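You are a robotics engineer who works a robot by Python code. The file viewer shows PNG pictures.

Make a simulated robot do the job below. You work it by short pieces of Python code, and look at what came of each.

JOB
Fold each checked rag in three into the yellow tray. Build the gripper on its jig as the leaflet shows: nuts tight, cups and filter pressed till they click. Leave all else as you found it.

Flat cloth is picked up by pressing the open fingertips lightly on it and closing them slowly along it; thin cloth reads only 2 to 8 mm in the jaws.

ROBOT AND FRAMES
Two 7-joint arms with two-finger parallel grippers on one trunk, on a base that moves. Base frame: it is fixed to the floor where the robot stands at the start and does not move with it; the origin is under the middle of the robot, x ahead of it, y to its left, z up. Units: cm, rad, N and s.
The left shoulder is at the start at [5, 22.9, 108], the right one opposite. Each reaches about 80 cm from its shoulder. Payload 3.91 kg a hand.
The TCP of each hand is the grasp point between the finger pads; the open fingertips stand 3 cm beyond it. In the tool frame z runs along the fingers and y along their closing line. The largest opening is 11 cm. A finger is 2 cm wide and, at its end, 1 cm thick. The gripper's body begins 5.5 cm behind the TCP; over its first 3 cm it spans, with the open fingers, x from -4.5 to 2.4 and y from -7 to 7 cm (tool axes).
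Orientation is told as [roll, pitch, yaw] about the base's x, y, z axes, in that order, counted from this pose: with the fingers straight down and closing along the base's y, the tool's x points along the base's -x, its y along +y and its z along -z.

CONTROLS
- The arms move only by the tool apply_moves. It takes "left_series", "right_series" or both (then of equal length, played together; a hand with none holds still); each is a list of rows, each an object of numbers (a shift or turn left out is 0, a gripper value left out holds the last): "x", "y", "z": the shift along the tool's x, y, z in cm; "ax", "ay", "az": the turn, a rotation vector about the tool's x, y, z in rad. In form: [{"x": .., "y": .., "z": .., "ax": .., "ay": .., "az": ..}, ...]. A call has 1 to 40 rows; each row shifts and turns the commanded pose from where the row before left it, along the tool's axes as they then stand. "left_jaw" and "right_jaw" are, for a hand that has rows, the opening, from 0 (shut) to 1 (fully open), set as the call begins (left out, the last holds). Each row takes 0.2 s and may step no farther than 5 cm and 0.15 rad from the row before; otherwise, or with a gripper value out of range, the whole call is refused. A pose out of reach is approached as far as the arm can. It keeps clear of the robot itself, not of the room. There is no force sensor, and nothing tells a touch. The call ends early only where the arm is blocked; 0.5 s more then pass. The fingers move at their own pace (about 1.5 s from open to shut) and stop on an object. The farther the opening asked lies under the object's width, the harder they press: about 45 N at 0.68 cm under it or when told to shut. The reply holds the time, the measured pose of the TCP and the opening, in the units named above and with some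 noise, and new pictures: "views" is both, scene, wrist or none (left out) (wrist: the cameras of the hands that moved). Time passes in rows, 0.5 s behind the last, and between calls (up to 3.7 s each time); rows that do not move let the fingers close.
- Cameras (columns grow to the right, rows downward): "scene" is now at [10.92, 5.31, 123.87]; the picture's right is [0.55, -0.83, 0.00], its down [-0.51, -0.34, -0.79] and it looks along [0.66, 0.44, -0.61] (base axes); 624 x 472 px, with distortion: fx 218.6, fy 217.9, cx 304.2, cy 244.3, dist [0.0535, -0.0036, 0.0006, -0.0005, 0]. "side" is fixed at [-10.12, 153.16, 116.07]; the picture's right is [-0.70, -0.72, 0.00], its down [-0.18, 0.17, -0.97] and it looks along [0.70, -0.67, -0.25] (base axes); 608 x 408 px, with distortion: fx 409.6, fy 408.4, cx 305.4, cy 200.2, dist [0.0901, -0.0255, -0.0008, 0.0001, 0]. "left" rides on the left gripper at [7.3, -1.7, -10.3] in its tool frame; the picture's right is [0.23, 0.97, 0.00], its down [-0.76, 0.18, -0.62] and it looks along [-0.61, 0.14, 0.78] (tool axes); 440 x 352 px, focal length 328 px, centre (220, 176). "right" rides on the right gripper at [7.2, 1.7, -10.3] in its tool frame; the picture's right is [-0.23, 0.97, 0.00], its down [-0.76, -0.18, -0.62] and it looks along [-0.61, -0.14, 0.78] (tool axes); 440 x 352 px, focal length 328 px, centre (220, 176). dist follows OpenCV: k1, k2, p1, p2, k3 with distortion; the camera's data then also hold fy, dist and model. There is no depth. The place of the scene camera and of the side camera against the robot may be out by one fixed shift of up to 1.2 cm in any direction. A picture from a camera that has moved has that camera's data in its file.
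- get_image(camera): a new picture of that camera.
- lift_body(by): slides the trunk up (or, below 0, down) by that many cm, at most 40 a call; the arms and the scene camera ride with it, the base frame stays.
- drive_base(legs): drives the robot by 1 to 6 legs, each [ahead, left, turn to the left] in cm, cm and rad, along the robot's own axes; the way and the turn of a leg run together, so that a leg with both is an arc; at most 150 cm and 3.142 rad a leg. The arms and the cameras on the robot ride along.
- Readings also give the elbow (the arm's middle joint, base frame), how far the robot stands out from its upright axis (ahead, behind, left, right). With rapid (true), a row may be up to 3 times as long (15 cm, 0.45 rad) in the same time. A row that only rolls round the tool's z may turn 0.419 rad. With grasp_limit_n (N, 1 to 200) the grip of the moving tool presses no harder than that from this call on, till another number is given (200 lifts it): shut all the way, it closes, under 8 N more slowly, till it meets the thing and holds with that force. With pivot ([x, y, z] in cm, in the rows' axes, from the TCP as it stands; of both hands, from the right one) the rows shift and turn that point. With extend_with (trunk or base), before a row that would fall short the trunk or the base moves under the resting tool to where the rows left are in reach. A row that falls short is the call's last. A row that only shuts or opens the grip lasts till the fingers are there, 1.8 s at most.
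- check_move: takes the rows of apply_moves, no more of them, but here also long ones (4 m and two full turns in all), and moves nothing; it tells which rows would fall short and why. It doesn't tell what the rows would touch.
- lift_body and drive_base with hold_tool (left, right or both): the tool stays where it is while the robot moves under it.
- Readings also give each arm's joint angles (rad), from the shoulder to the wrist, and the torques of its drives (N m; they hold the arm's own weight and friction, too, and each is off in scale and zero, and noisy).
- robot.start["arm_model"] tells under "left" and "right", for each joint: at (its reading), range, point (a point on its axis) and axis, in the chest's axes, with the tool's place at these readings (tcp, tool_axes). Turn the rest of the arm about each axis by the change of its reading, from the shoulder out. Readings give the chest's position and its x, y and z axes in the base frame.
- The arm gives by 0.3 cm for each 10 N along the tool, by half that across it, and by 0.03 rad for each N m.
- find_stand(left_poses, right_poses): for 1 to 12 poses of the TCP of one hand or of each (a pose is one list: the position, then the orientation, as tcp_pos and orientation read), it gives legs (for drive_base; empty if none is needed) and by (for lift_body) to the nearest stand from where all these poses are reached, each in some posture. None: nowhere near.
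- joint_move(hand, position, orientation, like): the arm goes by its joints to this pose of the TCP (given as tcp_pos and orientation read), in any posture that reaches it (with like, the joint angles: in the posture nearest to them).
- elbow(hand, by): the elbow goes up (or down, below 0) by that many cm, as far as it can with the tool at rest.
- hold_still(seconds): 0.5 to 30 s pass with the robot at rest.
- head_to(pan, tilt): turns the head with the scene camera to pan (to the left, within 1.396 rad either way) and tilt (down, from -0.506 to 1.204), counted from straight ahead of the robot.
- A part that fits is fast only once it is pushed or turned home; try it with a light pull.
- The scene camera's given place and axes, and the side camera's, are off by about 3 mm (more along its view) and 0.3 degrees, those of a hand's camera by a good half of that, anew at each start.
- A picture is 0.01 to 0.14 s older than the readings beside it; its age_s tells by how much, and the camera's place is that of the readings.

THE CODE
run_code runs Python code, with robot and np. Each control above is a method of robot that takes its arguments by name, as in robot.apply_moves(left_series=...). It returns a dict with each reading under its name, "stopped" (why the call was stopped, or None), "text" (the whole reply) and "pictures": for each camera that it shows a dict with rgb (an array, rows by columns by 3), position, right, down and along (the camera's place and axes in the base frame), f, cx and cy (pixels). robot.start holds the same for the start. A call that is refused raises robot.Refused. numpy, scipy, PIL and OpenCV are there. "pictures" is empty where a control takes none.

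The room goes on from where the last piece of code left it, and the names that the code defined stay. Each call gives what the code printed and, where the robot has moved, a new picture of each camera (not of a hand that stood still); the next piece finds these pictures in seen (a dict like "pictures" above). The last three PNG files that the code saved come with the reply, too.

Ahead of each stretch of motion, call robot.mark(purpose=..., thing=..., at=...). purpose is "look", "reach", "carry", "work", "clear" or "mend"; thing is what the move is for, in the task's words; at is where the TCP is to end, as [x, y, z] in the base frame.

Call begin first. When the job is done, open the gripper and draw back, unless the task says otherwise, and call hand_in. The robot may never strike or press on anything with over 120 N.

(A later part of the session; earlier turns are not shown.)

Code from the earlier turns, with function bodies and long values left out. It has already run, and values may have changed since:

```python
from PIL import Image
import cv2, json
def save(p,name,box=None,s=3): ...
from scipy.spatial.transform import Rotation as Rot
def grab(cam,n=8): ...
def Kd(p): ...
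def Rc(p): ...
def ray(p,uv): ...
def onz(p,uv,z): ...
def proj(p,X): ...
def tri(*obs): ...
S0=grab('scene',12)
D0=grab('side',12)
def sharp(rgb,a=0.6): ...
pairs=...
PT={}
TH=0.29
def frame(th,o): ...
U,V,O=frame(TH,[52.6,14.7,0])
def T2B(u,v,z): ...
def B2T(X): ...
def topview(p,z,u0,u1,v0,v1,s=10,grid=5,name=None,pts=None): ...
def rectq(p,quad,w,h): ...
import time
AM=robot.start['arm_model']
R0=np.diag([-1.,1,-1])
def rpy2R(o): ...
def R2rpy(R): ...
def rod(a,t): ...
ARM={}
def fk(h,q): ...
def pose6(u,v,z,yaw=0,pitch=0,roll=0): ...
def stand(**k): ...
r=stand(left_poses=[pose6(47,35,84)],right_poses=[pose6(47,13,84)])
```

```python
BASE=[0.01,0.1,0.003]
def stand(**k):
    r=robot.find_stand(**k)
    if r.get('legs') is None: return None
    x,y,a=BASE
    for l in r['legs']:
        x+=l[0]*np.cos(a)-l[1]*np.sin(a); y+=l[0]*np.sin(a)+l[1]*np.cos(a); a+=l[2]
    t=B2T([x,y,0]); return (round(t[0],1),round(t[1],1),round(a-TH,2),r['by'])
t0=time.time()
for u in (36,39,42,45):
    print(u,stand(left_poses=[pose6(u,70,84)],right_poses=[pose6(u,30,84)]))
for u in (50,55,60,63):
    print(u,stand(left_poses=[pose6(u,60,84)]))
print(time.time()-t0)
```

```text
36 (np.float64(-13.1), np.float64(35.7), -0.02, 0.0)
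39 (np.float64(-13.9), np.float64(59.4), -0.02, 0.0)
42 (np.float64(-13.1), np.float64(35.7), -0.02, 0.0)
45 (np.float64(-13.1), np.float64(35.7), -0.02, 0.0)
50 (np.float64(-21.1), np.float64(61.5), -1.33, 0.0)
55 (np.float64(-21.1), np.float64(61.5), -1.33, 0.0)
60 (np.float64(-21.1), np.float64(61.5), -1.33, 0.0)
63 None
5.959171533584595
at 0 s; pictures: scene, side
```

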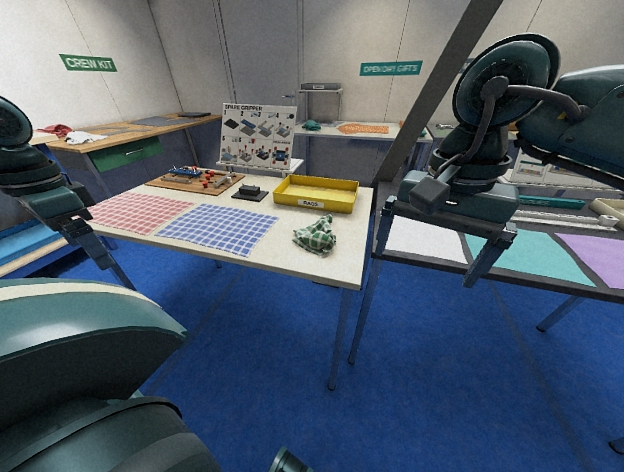

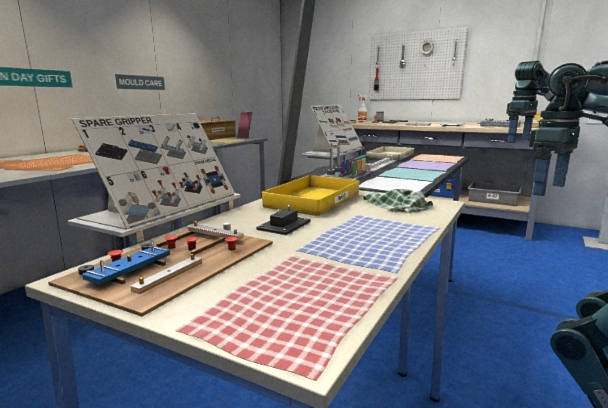

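```python
def Rz(a): return rod(np.array([0,0,1.]),a)
def Rx(a): return rod(np.array([1.,0,0]),a)
def Ry(a): return rod(np.array([0,1.,0]),a)
def rv(R): return Rot.from_matrix(R).as_rotvec()
def ik(h,p,R,q,it=60,pull=None):
    q=np.array(q,float); rng=ARM[h]['rng']
    for i in range(it):
        t,Rt,pts,axs=fk(h,q)
        e=np.r_[p-t,20*rv(R@Rt.T)]
        if np.linalg.norm(e)<0.01: break
        J=np.r_[np.cross(axs,t-pts).T,20*axs.T]
        mid=rng.mean(1); half=(rng[:,1]-rng[:,0])/2
        W=np.diag(np.clip(1-np.abs((q-mid)/half)**6,0.02,1))
        dq=W@J.T@np.linalg.solve(J@W@J.T+0.5*np.eye(6),e)
        m=np.abs(dq).max()
        if m>0.2: dq*=0.2/m
        q=np.clip(q+dq,rng[:,0]+.02,rng[:,1]-.02)
    return q,np.linalg.norm(e)
# table-frame tool orientation: yaw about z, then lean: ru about u axis, rv_ about v axis
def TR(yaw=0,ru=0,rv_=0): return Rx(ru)@Ry(rv_)@Rz(yaw)@R0
def toChest(P,R,st):  # st=(u,v,heading,z)
    Q=Rz(-st[2]); return Q@(np.array(P,float)-[st[0],st[1],st[3]]),Q@R
def segd(a,b,c,d):
    s=np.linspace(0,1,12)[:,None]; A=a+(b-a)*s; B=c+(d-c)*s
    return np.linalg.norm(A[:,None]-B[None],axis=2).min()
def armgap(ql,qr):
    tl,_,pl,_=fk('left',ql); tr,_,pr,_=fk('right',qr)
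    L=[pl[1],pl[3],pl[5],tl]; Rr=[pr[1],pr[3],pr[5],tr]
    return min(segd(L[i],L[i+1],Rr[j],Rr[j+1]) for i in range(3) for j in range(3))
def simseq(st,seq,q0,verbose=True):
    q=dict(q0); out=[]
    for step in seq:
        er={}
        for h in step:
            t,Rt,_,_=fk(h,q[h]); p,R=toChest(*step[h],st); w=rv(R@Rt.T)
            for s in np.linspace(0,1,9)[1:]:
                q[h],e=ik(h,t+(p-t)*s,Rot.from_rotvec(w*s).as_matrix()@Rt,q[h])
            er[h]=round(e,2)
        if verbose: print({h:np.round(step[h][0]).tolist() for h in step},er,'gap %.1f'%armgap(q['left'],q['right']),q['left'],q['right'],'elb',fk('left',q['left'])[2][3].round(),fk('right',q['right'])[2][3].round())
    return q
q0={h:ARM[h]['q0'] for h in ARM}
def pair(v,z=82,yaw=0,ru=0): return {'left':((24,v,z),TR(yaw,ru)),'right':((4.5,v,z),TR(yaw,ru))}
seq=[pair(37.5),pair(48,95),pair(60,83,0,-.5),pair(68),pair(57,95),pair(45,83,0,.5),pair(52.5,82,-np.pi/2)]
for st in [(-27,52,0,108),(-25,58,-.35,108),(-24,62,-.6,108)]:
    print(st); simseq(st,seq,q0)
```

```text
(-27, 52, 0, 108)
{'left': [24.0, 38.0, 82.0], 'right': [4.0, 38.0, 82.0]} {'left': np.float64(1.09), 'right': np.float64(0.0)} gap 16.1 [ 1.4  -0.38 -1.5   0.57  1.37 -1.51  0.97] [ 1.24  0.82 -1.5   2.3  -1.85  1.59 -1.67] elb [33. 10. -5.] [ 27. -44.  -7.]
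{'left': [24, 48, 95], 'right': [4.0, 48.0, 95.0]} {'left': np.float64(0.0), 'right': np.float64(0.0)} gap 16.8 [ 1.58  0.02 -1.38  1.13  1.5  -1.75  1.11] [ 1.54  0.4  -1.33  2.13 -1.47  1.78 -1.41] elb [36. 22.  1.] [ 34. -33.  -0.]
{'left': [24, 60, 83], 'right': [4.0, 60.0, 83.0]} {'left': np.float64(0.0), 'right': np.float64(0.0)} gap 13.8 [ 1.13  0.58 -1.19  1.51  1.54 -1.3   0.82] [ 1.48 -0.28 -1.76  1.43 -1.56  1.89 -1.41] elb [ 30.  38. -11.] [ 34. -12.  -3.]
{'left': [24, 68, 82], 'right': [4.0, 68.0, 82.0]} {'left': np.float64(0.0), 'right': np.float64(0.0)} gap 14.6 [ 1.29  0.59 -1.39  1.52  1.34 -1.59  0.91] [ 1.33 -0.23 -1.59  1.49 -1.81  1.59 -1.43] elb [31. 38. -7.] [ 34. -14.  -7.]
{'left': [24, 57, 95], 'right': [4.0, 57.0, 95.0]} {'left': np.float64(0.0), 'right': np.float64(0.0)} gap 16.5 [ 1.54  0.29 -1.33  1.37  1.5  -1.79  1.07] [ 1.54  0.1  -1.35  1.89 -1.53  1.78 -1.35] elb [35. 30. -0.] [ 36. -24.  -0.]
{'left': [24, 45, 83], 'right': [4.0, 45.0, 83.0]} {'left': np.float64(6.33), 'right': np.float64(0.0)} gap 18.6 [ 1.39 -0.38 -1.57  0.43  1.12 -1.86  0.89] [ 0.99  0.85 -1.27  2.3  -1.85  1.21 -1.79] elb [33. 10. -5.] [ 24. -45. -11.]
{'left': [24.0, 52.0, 82.0], 'right': [4.0, 52.0, 82.0]} {'left': np.float64(0.0), 'right': np.float64(0.0)} gap 16.6 [ 1.33  0.16 -1.44  1.26  1.32 -1.59 -0.49] [ 1.05  0.24 -1.33  2.01 -2.    1.86  0.07] elb [35. 26. -7.] [ 32. -29. -15.]
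(-25, 58, -0.35, 108)
{'left': [24.0, 38.0, 82.0], 'right': [4.0, 38.0, 82.0]} {'left': np.float64(0.0), 'right': np.float64(0.0)} gap 18.2 [ 1.14 -0.04 -1.05  1.05  0.92 -1.77  1.26] [ 1.28  0.61 -1.51  2.11 -1.83  1.6  -2.  ] elb [ 34.  20. -12.] [ 31. -39.  -7.]
{'left': [24, 48, 95], 'right': [4.0, 48.0, 95.0]} {'left': np.float64(0.0), 'right': np.float64(0.0)} gap 19.0 [ 1.35  0.31 -1.06  1.5   1.3  -1.99  1.42] [ 1.54  0.24 -1.34  2.02 -1.5   1.78 -1.7 ] elb [35. 31. -6.] [ 36. -28.  -0.]
{'left': [24, 60, 83], 'right': [4.0, 60.0, 83.0]} {'left': np.float64(0.0), 'right': np.float64(1.97)} gap 15.8 [ 0.54  0.71 -0.46  1.92  1.2  -1.58  1.04] [ 1.37 -0.38 -1.71  1.46 -1.75  1.99 -1.59] elb [ 19.  42. -20.] [ 32. -10.  -6.]
{'left': [24, 68, 82], 'right': [4.0, 68.0, 82.0]} {'left': np.float64(0.0), 'right': np.float64(0.04)} gap 17.0 [ 0.72  0.83 -0.7   1.92  1.11 -1.88  1.12] [ 1.11 -0.38 -1.5   1.51 -2.02  1.78 -1.66] elb [ 21.  45. -15.] [ 30. -10. -12.]
{'left': [24, 57, 95], 'right': [4.0, 57.0, 95.0]} {'left': np.float64(0.01), 'right': np.float64(0.0)} gap 18.9 [ 1.31  0.59 -1.03  1.74  1.41 -1.99  1.4 ] [ 1.37 -0.11 -1.23  1.85 -1.68  1.97 -1.59] elb [31. 39. -6.] [ 35. -18.  -6.]
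{'left': [24, 45, 83], 'right': [4.0, 45.0, 83.0]} {'left': np.float64(0.0), 'right': np.float64(0.0)} gap 18.5 [ 1.38 -0.04 -1.52  0.94  1.26 -1.99  1.31] [ 0.68  0.46 -0.88  2.1  -1.89  1.67 -2.2 ] elb [35. 20. -6.] [ 24. -35. -21.]
{'left': [24.0, 52.0, 82.0], 'right': [4.0, 52.0, 82.0]} {'left': np.float64(0.0), 'right': np.float64(0.01)} gap 18.9 [ 1.2   0.52 -1.28  1.62  1.25 -1.68 -0.18] [ 0.93  0.06 -1.27  1.94 -2.13  1.99 -0.27] elb [ 31.  37. -10.] [ 30. -23. -18.]
(-24, 62, -0.6, 108)
{'left': [24.0, 38.0, 82.0], 'right': [4.0, 38.0, 82.0]} {'left': np.float64(0.0), 'right': np.float64(0.0)} gap 19.2 [ 1.1   0.21 -1.01  1.27  0.98 -1.81  1.45] [ 1.31  0.43 -1.52  1.93 -1.81  1.6  -2.25] elb [ 33.  28. -13.] [ 33. -34.  -7.]
{'left': [24, 48, 95], 'right': [4.0, 48.0, 95.0]} {'left': np.float64(0.01), 'right': np.float64(0.0)} gap 19.5 [ 1.32  0.57 -1.03  1.69  1.39 -1.99  1.62] [ 1.55  0.12 -1.36  1.91 -1.52  1.78 -1.95] elb [31. 38. -6.] [ 36. -25.  -0.]
{'left': [24, 60, 83], 'right': [4.0, 60.0, 83.0]} {'left': np.float64(0.0), 'right': np.float64(5.84)} gap 17.2 [ 0.27  1.03 -0.3   2.12  1.27 -1.37  1.25] [ 1.35 -0.38 -1.73  1.49 -1.84  1.99 -1.74] elb [ 11.  49. -16.] [ 32. -10.  -6.]
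{'left': [24, 68, 82], 'right': [4.0, 68.0, 82.0]} {'left': np.float64(0.0), 'right': np.float64(4.22)} gap 18.0 [ 0.46  1.12 -0.51  2.12  1.22 -1.77  1.33] [ 1.14 -0.38 -1.57  1.53 -1.97  1.74 -1.79] elb [ 13.  50. -12.] [ 30. -10. -12.]
{'left': [24, 57, 95], 'right': [4.0, 57.0, 95.0]} {'left': np.float64(0.0), 'right': np.float64(0.0)} gap 19.5 [ 1.24  0.85 -0.95  1.93  1.49 -1.99  1.6 ] [ 1.41 -0.2  -1.27  1.79 -1.66  1.93 -1.8 ] elb [26. 45. -6.] [ 35. -15.  -4.]
{'left': [24, 45, 83], 'right': [4.0, 45.0, 83.0]} {'left': np.float64(0.01), 'right': np.float64(0.0)} gap 19.4 [ 1.39  0.24 -1.54  1.18  1.39 -1.99  1.53] [ 0.85  0.34 -1.04  1.91 -1.78  1.64 -2.39] elb [35. 28. -6.] [ 28. -32. -19.]
{'left': [24.0, 52.0, 82.0], 'right': [4.0, 52.0, 82.0]} {'left': np.float64(0.0), 'right': np.float64(0.0)} gap 19.5 [ 1.16  0.77 -1.27  1.81  1.29 -1.65  0.02] [ 0.93 -0.04 -1.29  1.85 -2.15  1.98 -0.49] elb [27. 43. -9.] [ 30. -20. -18.]
at 0 s; pictures: none, as the robot has not moved
```

```python
RNG=ARM['left']['rng']; SH={'left':np.array([5,22.9,0.]),'right':np.array([5,-22.9,0.])}
PSI=np.linspace(-np.pi,np.pi,73)[:-1]
E0=np.array([2,0,-31.]);F0=np.array([-2,0,-30.])
def aik(h,p,R):
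    # all swivel solutions; returns q (n,7), elbow (n,3), margin (n)
    W=p-19*R[:,2]-SH[h]; d=np.linalg.norm(W); a=np.linalg.norm(E0); b=np.linalg.norm(F0)
    c=(d*d-a*a-b*b)/(2*a*b)
    if abs(c)>=1: return None
    q4=np.arccos(c)+np.arctan2(2,31)+np.arctan2(2,30)
    Wl=E0+Ry(-q4)@F0; n=W/d; nl=Wl/d
    Bl=np.array([nl,[0,1,0],np.cross(nl,[0,1,0])]).T
    e1=np.cross([0,0,1.],n); e1/=np.linalg.norm(e1); e2=np.cross(n,e1)
    y=np.cos(PSI)[:,None]*e1+np.sin(PSI)[:,None]*e2
    B=np.stack([np.broadcast_to(n,y.shape),y,np.cross(n,y)],2)
    Rs=B@Bl.T
    Rw=np.transpose(Rs@Ry(-q4),(0,2,1))@R@R0.T
    s=1 if h=='left' else -1
    A=Rot.from_matrix(Rs).as_euler('YXZ'); Wv=Rot.from_matrix(Rw).as_euler('ZYZ')
    wrap=lambda x:(x+np.pi)%(2*np.pi)-np.pi
    out=[]
    for fa in (0,1):
        A2=A if not fa else wrap(np.c_[A[:,0]+np.pi,np.pi-A[:,1],A[:,2]+np.pi])
        for fw in (0,1):
            W2=Wv if not fw else wrap(np.c_[Wv[:,0]+np.pi,-Wv[:,1],Wv[:,2]+np.pi])
            out.append(np.c_[-A2[:,0],s*A2[:,1],s*A2[:,2],np.full(len(A),q4),s*W2[:,0],-W2[:,1],s*W2[:,2]])
    q=np.concatenate(out); el=np.tile(Rs@E0+SH[h],(4,1))
    m=np.minimum(q-RNG[:,0],RNG[:,1]-q); m[:,3]=np.minimum(m[:,3],(q4-0.13)*0.6)
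    return q,el,m.min(1)
BR={'left':-1,'right':1}  # sign of joint 6 in the present posture
def best(h,P,R,st,minel=88):
    p,Rr=toChest(P,R,st); o=aik(h,p,Rr)
    if o is None: return -1,None
    q,el,m=o; ok=(np.sign(q[:,5])==BR[h])&(el[:,2]+st[3]>minel)&(q[:,2]<0.3)
    if not ok.any(): return -1,None
    i=np.argmax(np.where(ok,m,-9)); return m[i],q[i]
t,Rt,_,_=fk('left',q0['left']); q,el,m=aik('left',t,Rt); print(q[np.argmin(np.abs(q-q0['left']).sum(1))],q0['left'])
t,Rt,_,_=fk('right',q0['right']); q,el,m=aik('right',t,Rt); print(q[np.argmin(np.abs(q-q0['right']).sum(1))],q0['right'])
def search(seq,us,vs,hs,zs,n=10):
    res=[]
    for u in us:
      for v in vs:
        for hd in hs:
          for z in zs:
            st=(u,v,hd,z); mm=9
            for step in seq:
                for h in step:
                    mm=min(mm,best(h,*step[h],st)[0])
                    if mm<-.1: break
                if mm<-.1: break
            res.append((round(float(mm),2),st))
    res.sort(key=lambda x:-x[0])
    for r in res[:n]: print(r)
    return res
res=search(seq,(-30,-26,-22),(48,52,56,60,64),(0,-.2,-.4,-.6),(108,114,120),25)
```

```text
[ 1.11  2.31 -1.08  1.95  1.91 -1.59 -0.28] [ 1.11  2.31 -1.08  1.95  1.91 -1.59 -0.28]
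[ 1.75  0.07 -1.31  1.45 -1.42  1.86 -1.71] [ 1.75  0.07 -1.32  1.45 -1.41  1.86 -1.71]
(0.11, (-22, 64, -0.4, 108))
(0.11, (-22, 64, -0.4, 114))
(0.1, (-26, 64, -0.4, 108))
(0.06, (-22, 56, -0.2, 120))
(0.05, (-26, 56, -0.2, 108))
(0.05, (-26, 56, -0.2, 114))
(0.05, (-22, 52, 0, 108))
(0.04, (-22, 56, -0.2, 108))
(0.04, (-22, 56, -0.2, 114))
(0.04, (-22, 60, -0.2, 108))
(0.04, (-22, 60, -0.4, 120))
(0.03, (-22, 52, 0, 114))
(0.03, (-22, 64, -0.4, 120))
(0.02, (-26, 60, -0.4, 120))
(0.01, (-22, 60, -0.4, 114))
(0.01, (-22, 64, -0.6, 120))
(0.0, (-26, 60, -0.4, 114))
(0.0, (-22, 60, -0.4, 108))
(-0.01, (-26, 48, 0, 108))
(-0.01, (-26, 48, 0, 114))
(-0.01, (-26, 60, -0.4, 108))
(-0.01, (-22, 48, 0, 114))
(-0.01, (-22, 48, 0, 120))
(-0.01, (-22, 64, -0.6, 114))
(-0.02, (-26, 48, 0, 120))
at 0 s; pictures: none, as the robot has not moved
```

```python
def pair(v,z=82,yaw=0,ru=0,uf=23.5,un=5): return {'left':((uf,v,z),TR(yaw,ru)),'right':((un,v,z),TR(yaw,ru))}
for tilt in (0,.3):
    seq=[pair(38),pair(48,92),pair(59,83,0,-tilt),pair(67.5),pair(57,92),pair(46,83,0,tilt),pair(52.5,82,-np.pi/2)]
    print(tilt); res=search(seq,(-27,-24,-21),(52,56,60,64,68,72,76),(0,-.2,-.4,-.6,-.8),(108,114),8)
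    st=res[0][1]
    for step in seq: print([ (round(best(h,*step[h],st)[0],2),best(h,*step[h],st)[1]) for h in step])
```

```text
0
(0.29, (-21, 72, -0.6, 114))
(0.28, (-21, 72, -0.6, 108))
(0.26, (-21, 76, -0.8, 114))
(0.25, (-24, 72, -0.6, 108))
(0.23, (-24, 72, -0.6, 114))
(0.23, (-21, 64, -0.4, 114))
(0.23, (-21, 76, -0.8, 108))
(0.21, (-24, 64, -0.4, 114))
[(np.float64(0.29), array([ 1.33, -0.11, -1.59,  0.71,  1.41, -1.39,  1.44])), (np.float64(0.56), array([ 1.56,  0.62, -1.99,  1.88, -1.72,  1.17, -2.44]))]
[(np.float64(0.66), array([ 1.7 ,  0.31, -1.85,  1.43,  1.73, -1.35,  1.69])), (np.float64(0.46), array([ 1.98,  0.34, -2.09,  2.05, -1.37,  1.08, -2.18]))]
[(np.float64(0.71), array([ 1.5 ,  0.63, -1.86,  1.77,  1.44, -1.26,  1.76])), (np.float64(0.54), array([ 1.31,  0.14, -1.75,  1.94, -1.89,  1.47, -1.9 ]))]
[(np.float64(0.53), array([ 1.11,  0.93, -1.45,  1.99,  1.22, -1.45,  1.66])), (np.float64(0.31), array([ 1.03, -0.09, -1.62,  1.8 , -2.09,  1.7 , -1.87]))]
[(np.float64(0.67), array([ 1.75,  0.59, -1.9 ,  1.78,  1.68, -1.32,  1.75])), (np.float64(0.48), array([ 1.95,  0.1 , -1.99,  2.03, -1.37,  1.08, -1.94]))]
[(np.float64(0.63), array([ 1.43,  0.23, -1.75,  1.26,  1.5 , -1.33,  1.65])), (np.float64(0.54), array([ 1.59,  0.44, -2.  ,  1.97, -1.73,  1.18, -2.18]))]
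[(np.float64(0.72), array([ 1.47,  0.42, -1.85,  1.53,  1.49, -1.25,  0.16])), (np.float64(0.55), array([ 1.57,  0.25, -2.01,  1.96, -1.75,  1.17, -0.42]))]
0.3
(0.29, (-21, 72, -0.6, 114))
(0.28, (-21, 72, -0.6, 108))
(0.26, (-21, 76, -0.8, 114))
(0.25, (-24, 72, -0.6, 108))
(0.23, (-24, 72, -0.6, 114))
(0.23, (-21, 64, -0.4, 114))
(0.23, (-21, 76, -0.8, 108))
(0.21, (-24, 64, -0.4, 114))
[(np.float64(0.29), array([ 1.33, -0.11, -1.59,  0.71,  1.41, -1.39,  1.44])), (np.float64(0.56), array([ 1.56,  0.62, -1.99,  1.88, -1.72,  1.17, -2.44]))]
[(np.float64(0.66), array([ 1.7 ,  0.31, -1.85,  1.43,  1.73, -1.35,  1.69])), (np.float64(0.46), array([ 1.98,  0.34, -2.09,  2.05, -1.37,  1.08, -2.18]))]
[(np.float64(0.6), array([ 0.87,  0.78, -1.13,  1.92,  1.08, -1.35,  1.61])), (np.float64(0.33), array([ 1.37, -0.06, -1.84,  1.86, -1.9 ,  1.68, -1.77]))]
[(np.float64(0.53), array([ 1.11,  0.93, -1.45,  1.99,  1.22, -1.45,  1.66])), (np.float64(0.31), array([ 1.03, -0.09, -1.62,  1.8 , -2.09,  1.7 , -1.87]))]
[(np.float64(0.67), array([ 1.75,  0.59, -1.9 ,  1.78,  1.68, -1.32,  1.75])), (np.float64(0.48), array([ 1.95,  0.1 , -1.99,  2.03, -1.37,  1.08, -1.94]))]
[(np.float64(0.4), array([ 1.44, -0.  , -1.83,  0.91,  1.61, -1.59,  1.53])), (np.float64(0.52), array([ 1.41,  0.61, -1.8 ,  1.91, -1.57,  1.12, -2.48]))]
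[(np.float64(0.72), array([ 1.47,  0.42, -1.85,  1.53,  1.49, -1.25,  0.16])), (np.float64(0.55), array([ 1.57,  0.25, -2.01,  1.96, -1.75,  1.17, -0.42]))]
at 0 s; pictures: none, as the robot has not moved
```

```python
ST={}
def upd(r):
    for k,v in r.items():
        if k not in ('pictures','text'): ST[k]=v
    return r
upd(robot.start)
def base_t():
    x,y,a=ST['robot x, y, heading']; t=B2T([x,y,0]); return (t[0],t[1],a-TH,ST['chest position'][2])
def leg_to(u,v,hd,frm=None):
    u0,v0,h0,_=frm or base_t()
    d=Rz(-h0)@np.array([u-u0,v-v0,0]); w=hd-h0
    if abs(w)>1e-4:
        Vm=np.array([[np.sin(w),-(1-np.cos(w))],[1-np.cos(w),np.sin(w)]])/w
        d=np.linalg.solve(Vm,d[:2])
    return [float(d[0]),float(d[1]),float(w)]
def mark(purpose,thing,P): robot.mark(purpose=purpose,thing=thing,at=[float(x) for x in T2B(*P)])
print(base_t()); lg=leg_to(-23.5,70,-.55); print(lg)
mark('reach','blue checked rag',(5,38,82))
t0=time.time()
r=upd(robot.drive_base(legs=[lg])); print(r['text']); print(base_t(),time.time()-t0)
```

```text
(np.float64(-54.56894789974335), np.float64(1.0478669357779231), -0.287, 108.0)
[0.36725908860217527, 75.84605673917744, -0.26300000000000007]
t: 7.1
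left_tcp_pos: [39.93, 126.35, 99.72]
left_orientation: [-0.001, 0.0, -0.25]
left_grip_width: 10.99
left_joint angles: [1.114, 2.309, -1.077, 1.946, 1.906, -1.59, -0.279]
left_joint torques: [-0.93, 5.83, 5.47, -1.95, 0.04, -0.05, 0.04]
left_elbow: [10.01, 123.6, 117.47]
right_tcp_pos: [51.24, 69.51, 103.56]
right_orientation: [-0.004, 0.005, -0.256]
right_grip_width: 10.99
right_joint angles: [1.749, 0.068, -1.318, 1.454, -1.414, 1.855, -1.709]
right_joint torques: [10.95, 1.61, 4.11, -0.26, -0.02, -0.06, 0.0]
right_elbow: [38.4, 43.79, 114.02]
trunk travel left (down, up): [-30.0, 20.3]
robot x, y, heading: [9.55, 74.92, -0.252]
stands out: [46.0, 30.0, 64.0, 30.0]
chest position: [9.92, 75.02, 107.99]
chest axes: [[0.9679, -0.2514, -0.0002], [0.2514, 0.9679, 0.0001], [0.0002, -0.0001, 1.0]]
head pan, tilt: [0.586, 0.658]
(np.float64(-24.032355845008418), np.float64(70.01568947413779), -0.542, 107.99) 6.35673975944519
at 7 s; pictures: scene, right, left, side
```

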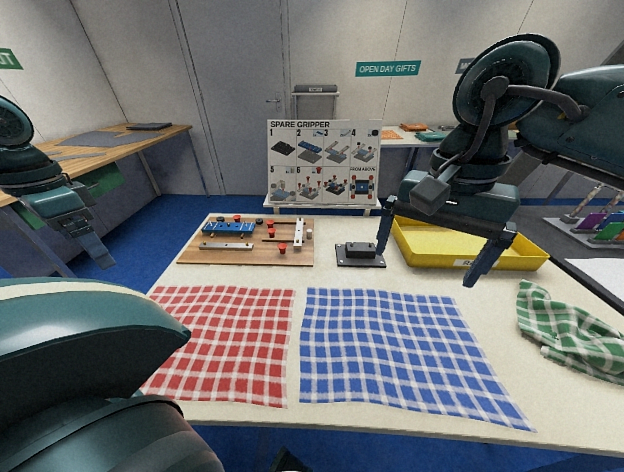

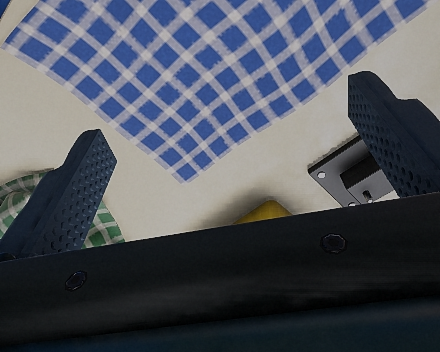

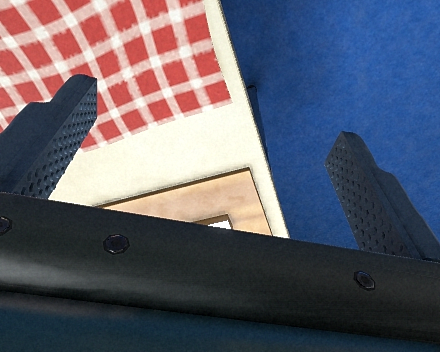

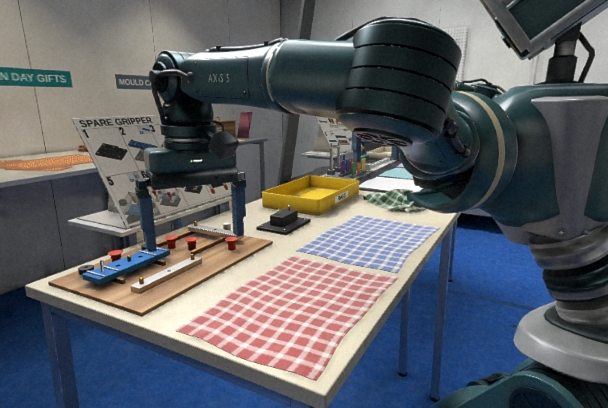

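```python
def base_t():
    c=ST['chest position']; a=np.arctan2(ST['chest axes'][0][1],ST['chest axes'][0][0]); t=B2T([c[0],c[1],0]); return (float(t[0]),float(t[1]),float(a-TH),float(c[2]))
print(base_t())
S1=grab('scene',12); L1=grab('left',4); R1=grab('right',4)
save(sharp(S1['rgb'],.3),'a.png',(258,112,392,218),10)
save(S1,'b.png',(165,200,405,280),6)
save(S1,'c.png',(360,100,624,400),4)
```

```text
(-23.649210388558238, 70.00571153840026, -0.544122235612678, 107.99)
at 7 s; pictures: a.png, b.png, c.png
```

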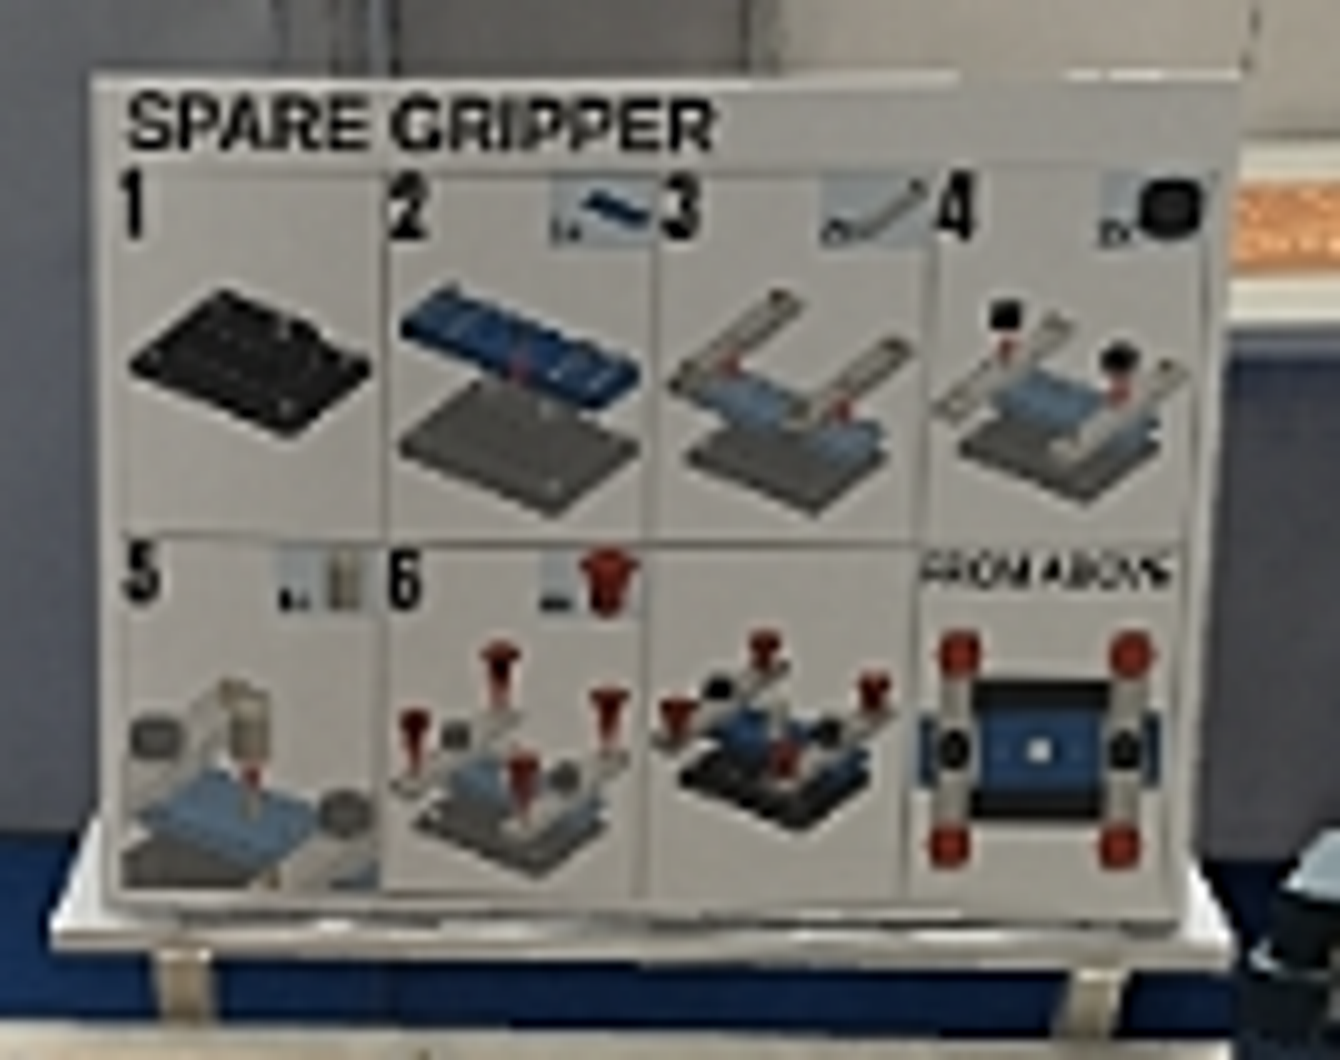

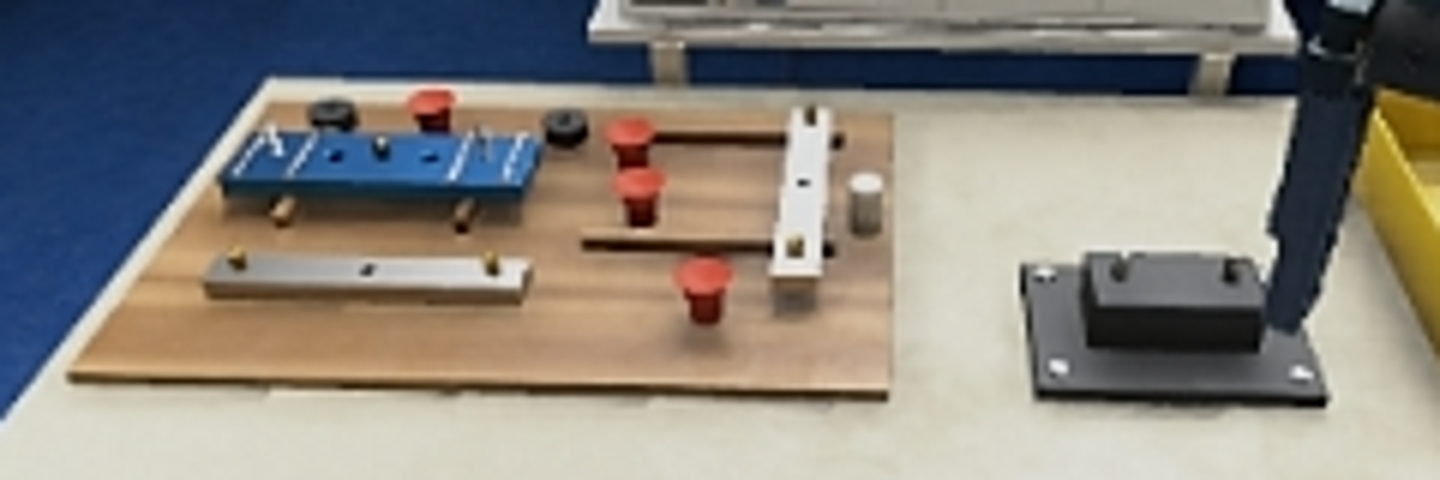

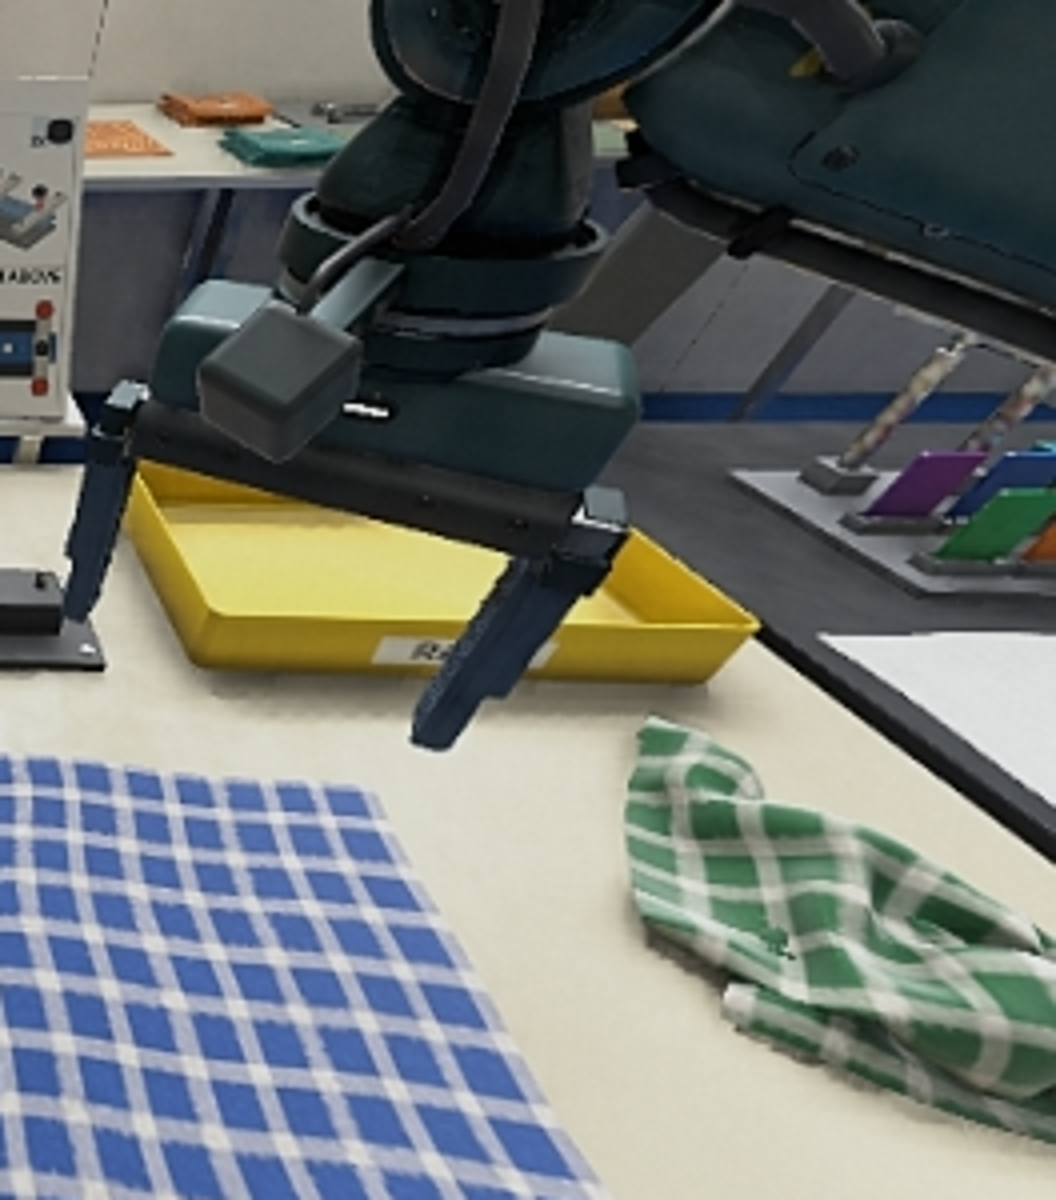

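```python
ims=[topview(p,79,-3,50,28,80,13) for p in (S1,R1)]
Image.fromarray(np.hstack(ims)).save('a.png')
ims=[topview(p,79,-3,50,66,118,13) for p in (S1,L1)]
Image.fromarray(np.hstack(ims)).save('b.png')
ims=[topview(D0,79,-3,50,28,80,13),topview(D0,79,-3,50,66,118,13)]
Image.fromarray(np.hstack(ims)).save('c.png')
for p in (S0,S1,R1,L1,D0): print(B2T(p['position']))
```

```text
[-42.62   2.92 123.87]
[-11.55  68.9  123.87]
[  9.01  58.1  113.97]
[ 12.62 112.82 110.04]
[-20.51 150.61 116.07]
at 7 s; pictures: a.png, b.png, c.png
```

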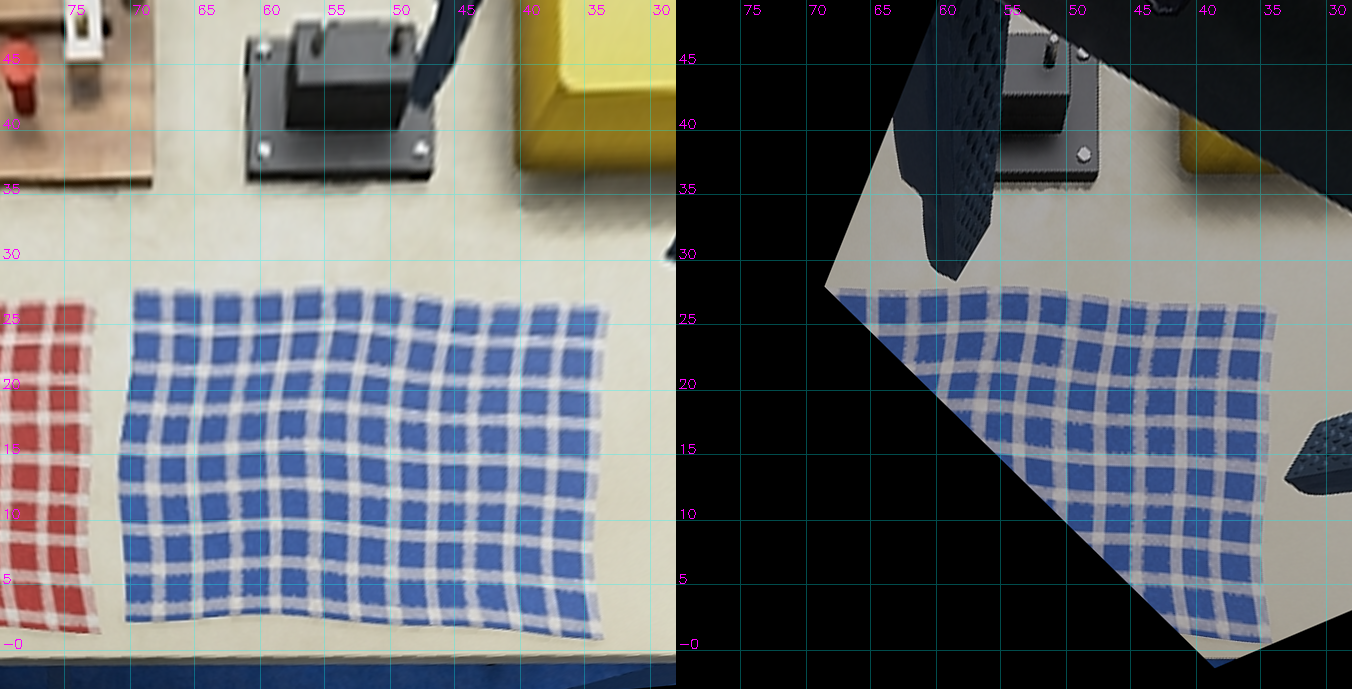

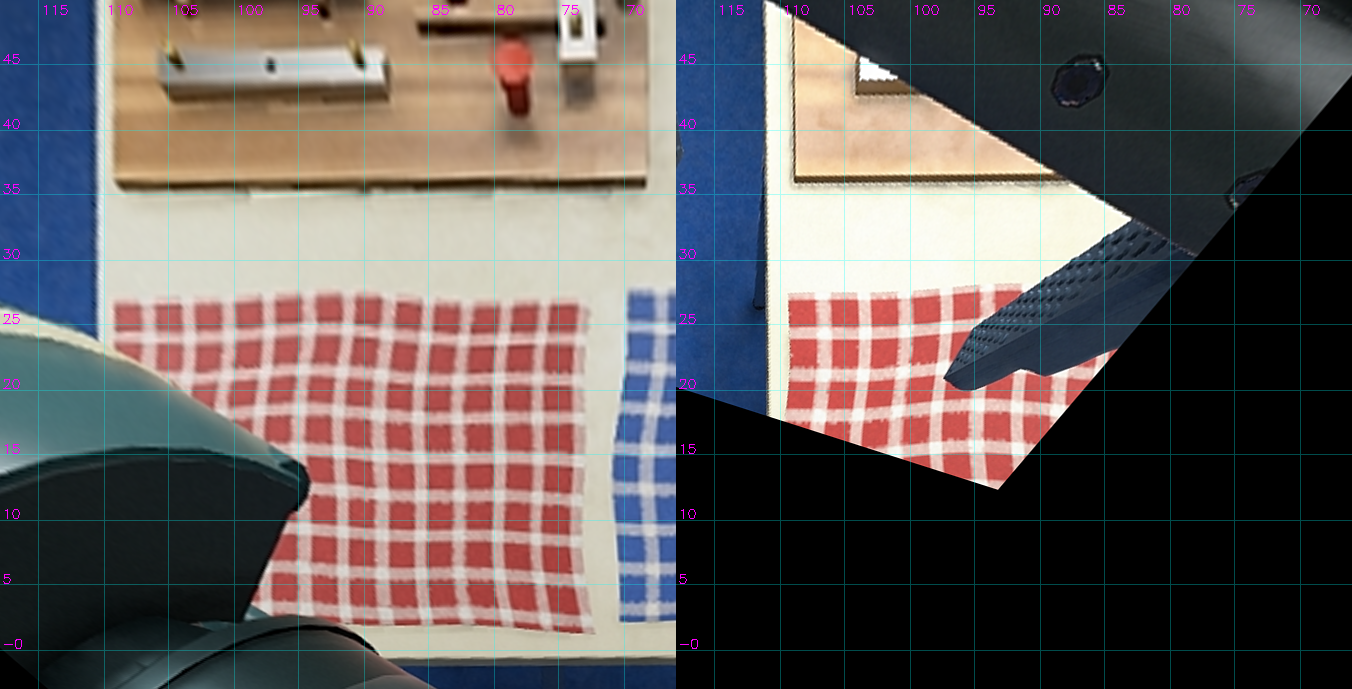

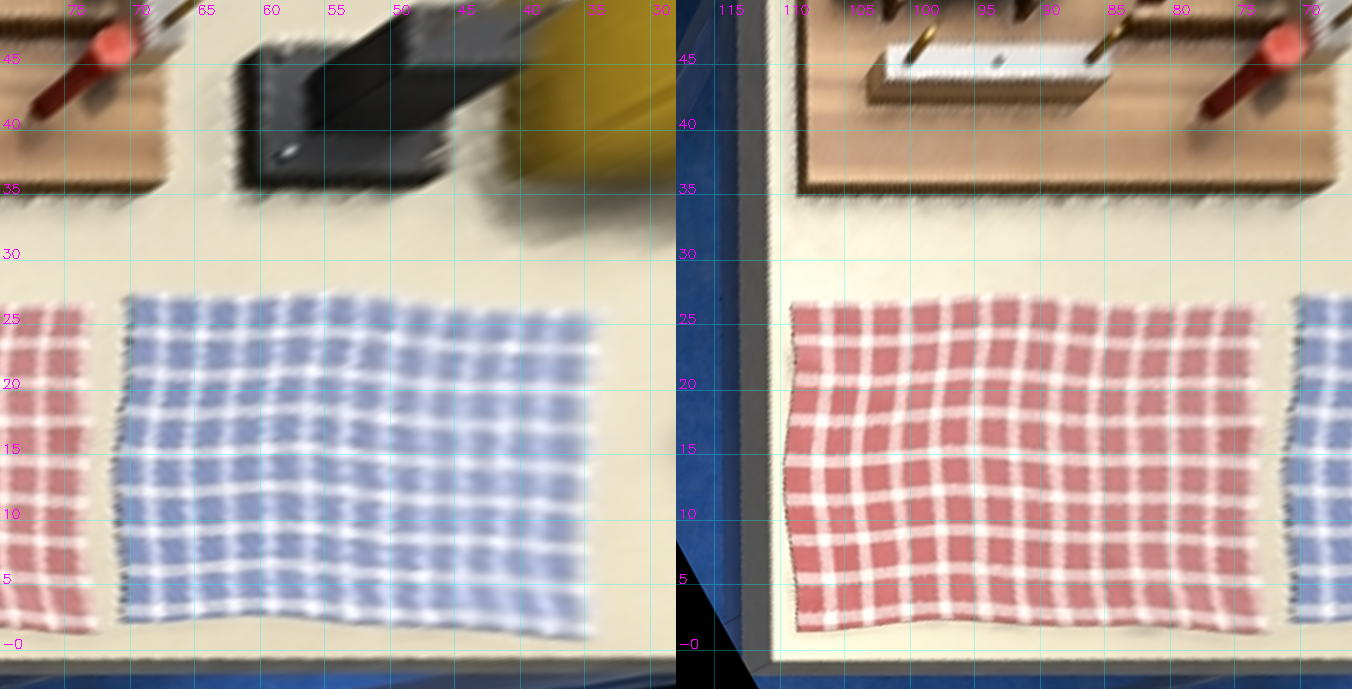

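```python
from scipy.interpolate import PchipInterpolator
QT=Rz(TH)
CMD={}
def meas(h): return B2T(ST[h+'_tcp_pos']),QT.T@rpy2R(ST[h+'_orientation'])
def sync(*hs):
    for h in hs or ('left','right'): CMD[h]=meas(h)
def rows_from(h,poses):
    p,R=CMD[h]; rows=[]
    for P,Rn in poses:
        d=R.T@(np.array(P)-p); a=rv(R.T@Rn)
        rows.append(dict(zip(('x','y','z','ax','ay','az'),map(float,np.r_[d,a])))); p,R=np.array(P,float),Rn
    return rows
def plan(W,v=4.0,w=0.13,ease=True,nmin=1):
    # W: {hand:[(P,R),...]} equal lengths
    hs=list(W); n=len(W[hs[0]]); PP={};RR={};RV={}
    for h in hs:
        PP[h]=np.array([CMD[h][0]]+[np.array(x[0],float) for x in W[h]])
        Rs=[CMD[h][1]]
        for x in W[h]: Rs.append(Rs[-1] if x[1] is None else x[1])
        RR[h]=Rs; RV[h]=[rv(Rs[i+1]@Rs[i].T) for i in range(n)]
    seg=np.array([max(max(np.linalg.norm(PP[h][i+1]-PP[h][i])/v,np.linalg.norm(RV[h][i])/w) for h in hs) for i in range(n)])+1e-3
    s=np.r_[0,np.cumsum(seg)]
    F={h:PchipInterpolator(s,PP[h]) for h in hs}
    def at(h,x):
        i=min(max(np.searchsorted(s,x)-1,0),n-1); f=(x-s[i])/seg[i]
        return F[h](x),Rot.from_rotvec(RV[h][i]*f).as_matrix()@RR[h][i]
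    xs=np.linspace(0,s[-1],300); c=np.zeros(299)
    for h in hs:
        c=np.maximum(c,np.linalg.norm(np.diff(F[h](xs),axis=0),axis=1)/v)
        idx=np.clip(np.searchsorted(s,(xs[1:]+xs[:-1])/2)-1,0,n-1)
        c=np.maximum(c,np.array([np.linalg.norm(RV[h][i])/seg[i] for i in idx])*np.diff(xs)/w)
    C=np.r_[0,np.cumsum(c+1e-9)]
    N=max(nmin,1)
    while True:
        k=np.arange(N); prof=np.minimum(1,np.minimum((k+1)/2.5,(N-k)/3.0)) if ease else np.ones(N)
        if prof.sum()>=C[-1]: break
        N+=1
    t=np.cumsum(prof)/prof.sum()*C[-1]; X=np.interp(t,C,xs); X[-1]=s[-1]
    return {h:[at(h,x) for x in X] for h in hs}
def err(h):
    p,R=meas(h); return p-CMD[h][0],rv(R@CMD[h][1].T)
def rep(*hs):
    for h in hs or ('left','right'):
        p,R=meas(h); e=err(h)
        print(h,'P',p,'err',e[0],np.round(e[1]*1000),'w',ST[h+'_grip_width'],'q',np.array(ST[h+'_joint angles']),'tq',np.array(ST[h+'_joint torques']))
def play(PL,jaw={},check=True,quiet=False,**kw):
    hs=list(PL); N=len(PL[hs[0]]); r=None
    for a in range(0,N,40):
        args={h+'_series':rows_from(h,PL[h][a:a+40]) for h in hs}
        if a==0:
            for h in jaw: args[h+'_jaw']=float(np.clip(jaw[h]/11.0,0,1))
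        r=upd(robot.apply_moves(**args,**kw))
        for h in hs: CMD[h]=(np.array(PL[h][a:a+40][-1][0],float),PL[h][a:a+40][-1][1])
        if r['stopped']:
            print('STOPPED',r['stopped']); rep(*hs); sync(*hs); raise RuntimeError('stopped')
    if not quiet: print('t',ST['t'],'rows',N); rep(*hs)
    return r
def chk(PL):
    r=robot.check_move(**{h+'_series':rows_from(h,PL[h][:40]) for h in PL}); print(len(next(iter(PL.values()))),'rows:',r['text']); return r
def go(W,jaw={},v=4.0,w=0.13,ease=True,nmin=1,**kw): return play(plan(W,v,w,ease,nmin),jaw,**kw)
def grip(jaw,n=1,**kw): return play({h:[CMD[h]]*n for h in jaw},jaw,**kw)
sync(); rep()
W={'left':[((25,70,95),TR(-.25)),((23.8,37.0,85),TR(0))],'right':[((6,44,95),TR(-.25)),((3.3,37.2,85),TR(0))]}
PL=plan(W); chk(PL)
topview(R1,79.2,-1,30,30,62,35,grid=0,name='a.png');
```

```text
left P [ 19.79 110.61  99.72] err [0. 0. 0.] [0. 0. 0.] w 10.99 q [ 1.11  2.31 -1.08  1.95  1.91 -1.59 -0.28] tq [-0.93  5.83  5.47 -1.95  0.04 -0.05  0.04]
right P [ 14.37  52.91 103.56] err [0. 0. 0.] [0. 0. 0.] w 10.99 q [ 1.75  0.07 -1.32  1.45 -1.41  1.85 -1.71] tq [10.95  1.61  4.11 -0.26 -0.02 -0.06  0.  ]
21 rows: every row is in reach
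at 7 s; pictures: scene, side, a.png
```

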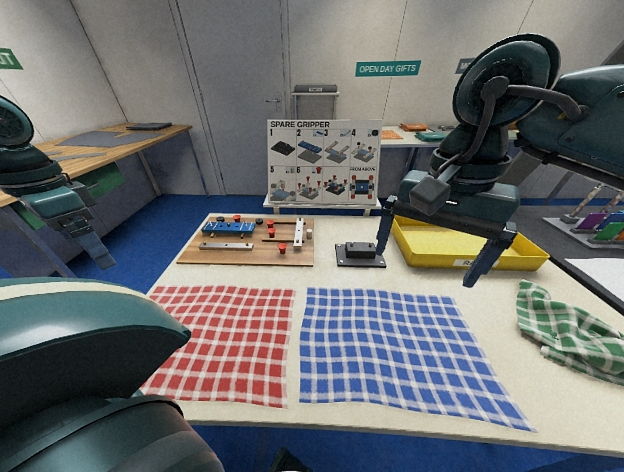

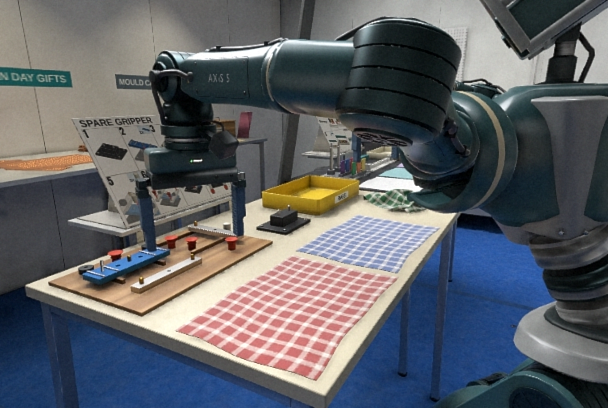

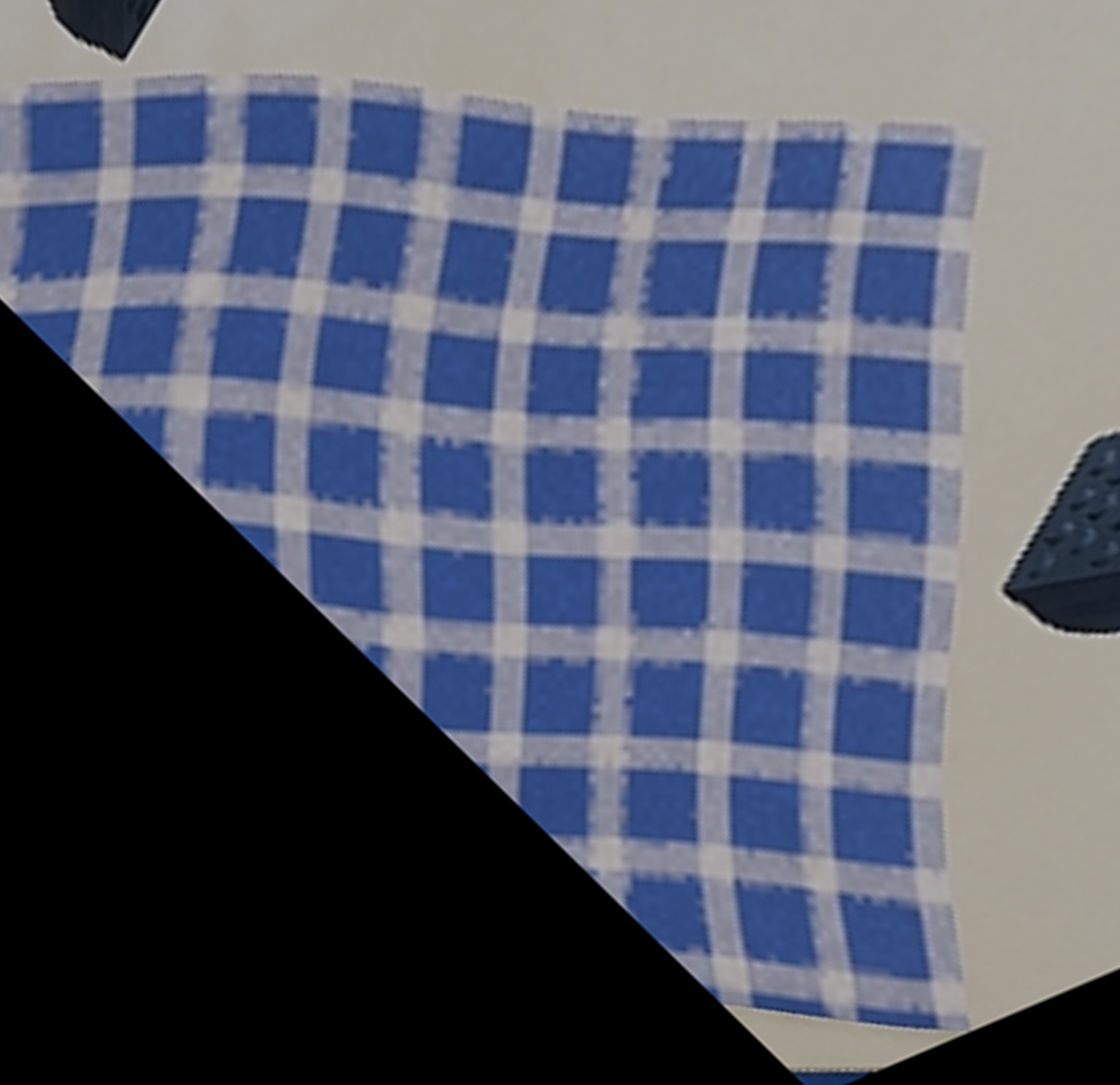

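```python
mark('reach','blue checked rag, right corners',(3.3,37.3,82))
W={'left':[((25,70,95),TR(-.25)),((23.8,36.9,84),TR(0))],'right':[((6,44,95),TR(-.25)),((3.3,37.3,84),TR(0))]}
t0=time.time(); r=go(W,{'left':4.5,'right':4.5}); print(time.time()-t0); print(r['text'])
```

```text
t 11.8 rows 21
left P [23.84 36.98 84.06] err [0.04 0.08 0.06] [ 2.  2. -0.] w 4.52 q [ 1.42 -0.17 -1.39  0.62  1.31 -1.57  1.31] tq [17.71 -1.2   3.67  1.22  0.    0.04 -0.01]
right P [ 3.24 37.33 83.96] err [-0.06  0.03 -0.04] [-2. -0.  2.] w 4.55 q [ 1.46  0.73 -1.61  2.   -1.69  1.5  -2.41] tq [10.    0.74  4.3   0.07  0.05  0.03 -0.05]
4.266585350036621
t: 11.8
left_tcp_pos: [64.87, 56.95, 84.06]
left_orientation: [0.002, 0.002, 0.29]
left_grip_width: 4.52
left_joint angles: [1.415, -0.168, -1.388, 0.616, 1.314, -1.567, 1.314]
left_joint torques: [17.71, -1.2, 3.67, 1.22, 0.0, 0.04, -0.01]
left_elbow: [47.71, 81.5, 103.79]
right_tcp_pos: [45.03, 51.4, 83.96]
right_orientation: [-0.002, 0.0, 0.292]
right_grip_width: 4.55
right_joint angles: [1.461, 0.728, -1.613, 1.997, -1.693, 1.501, -2.412]
right_joint torques: [10.0, 0.74, 4.3, 0.07, 0.05, 0.03, -0.05]
right_elbow: [27.7, 27.01, 105.3]
left joints allow a turn about the tool's z of: [4.189, -1.745]
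right joints allow a turn about the tool's z of: [5.411, -0.524]
trunk travel left (down, up): [-30.0, 20.3]
robot x, y, heading: [9.56, 74.93, -0.252]
stands out: [62.0, 30.0, 30.0, 48.0]
chest position: [9.92, 75.05, 108.08]
chest axes: [[0.9679, -0.2513, 0.0], [0.2513, 0.9679, -0.0001], [0.0, 0.0001, 1.0]]
head pan, tilt: [0.586, 0.658]
at 12 s; pictures: scene, right, left, side
```

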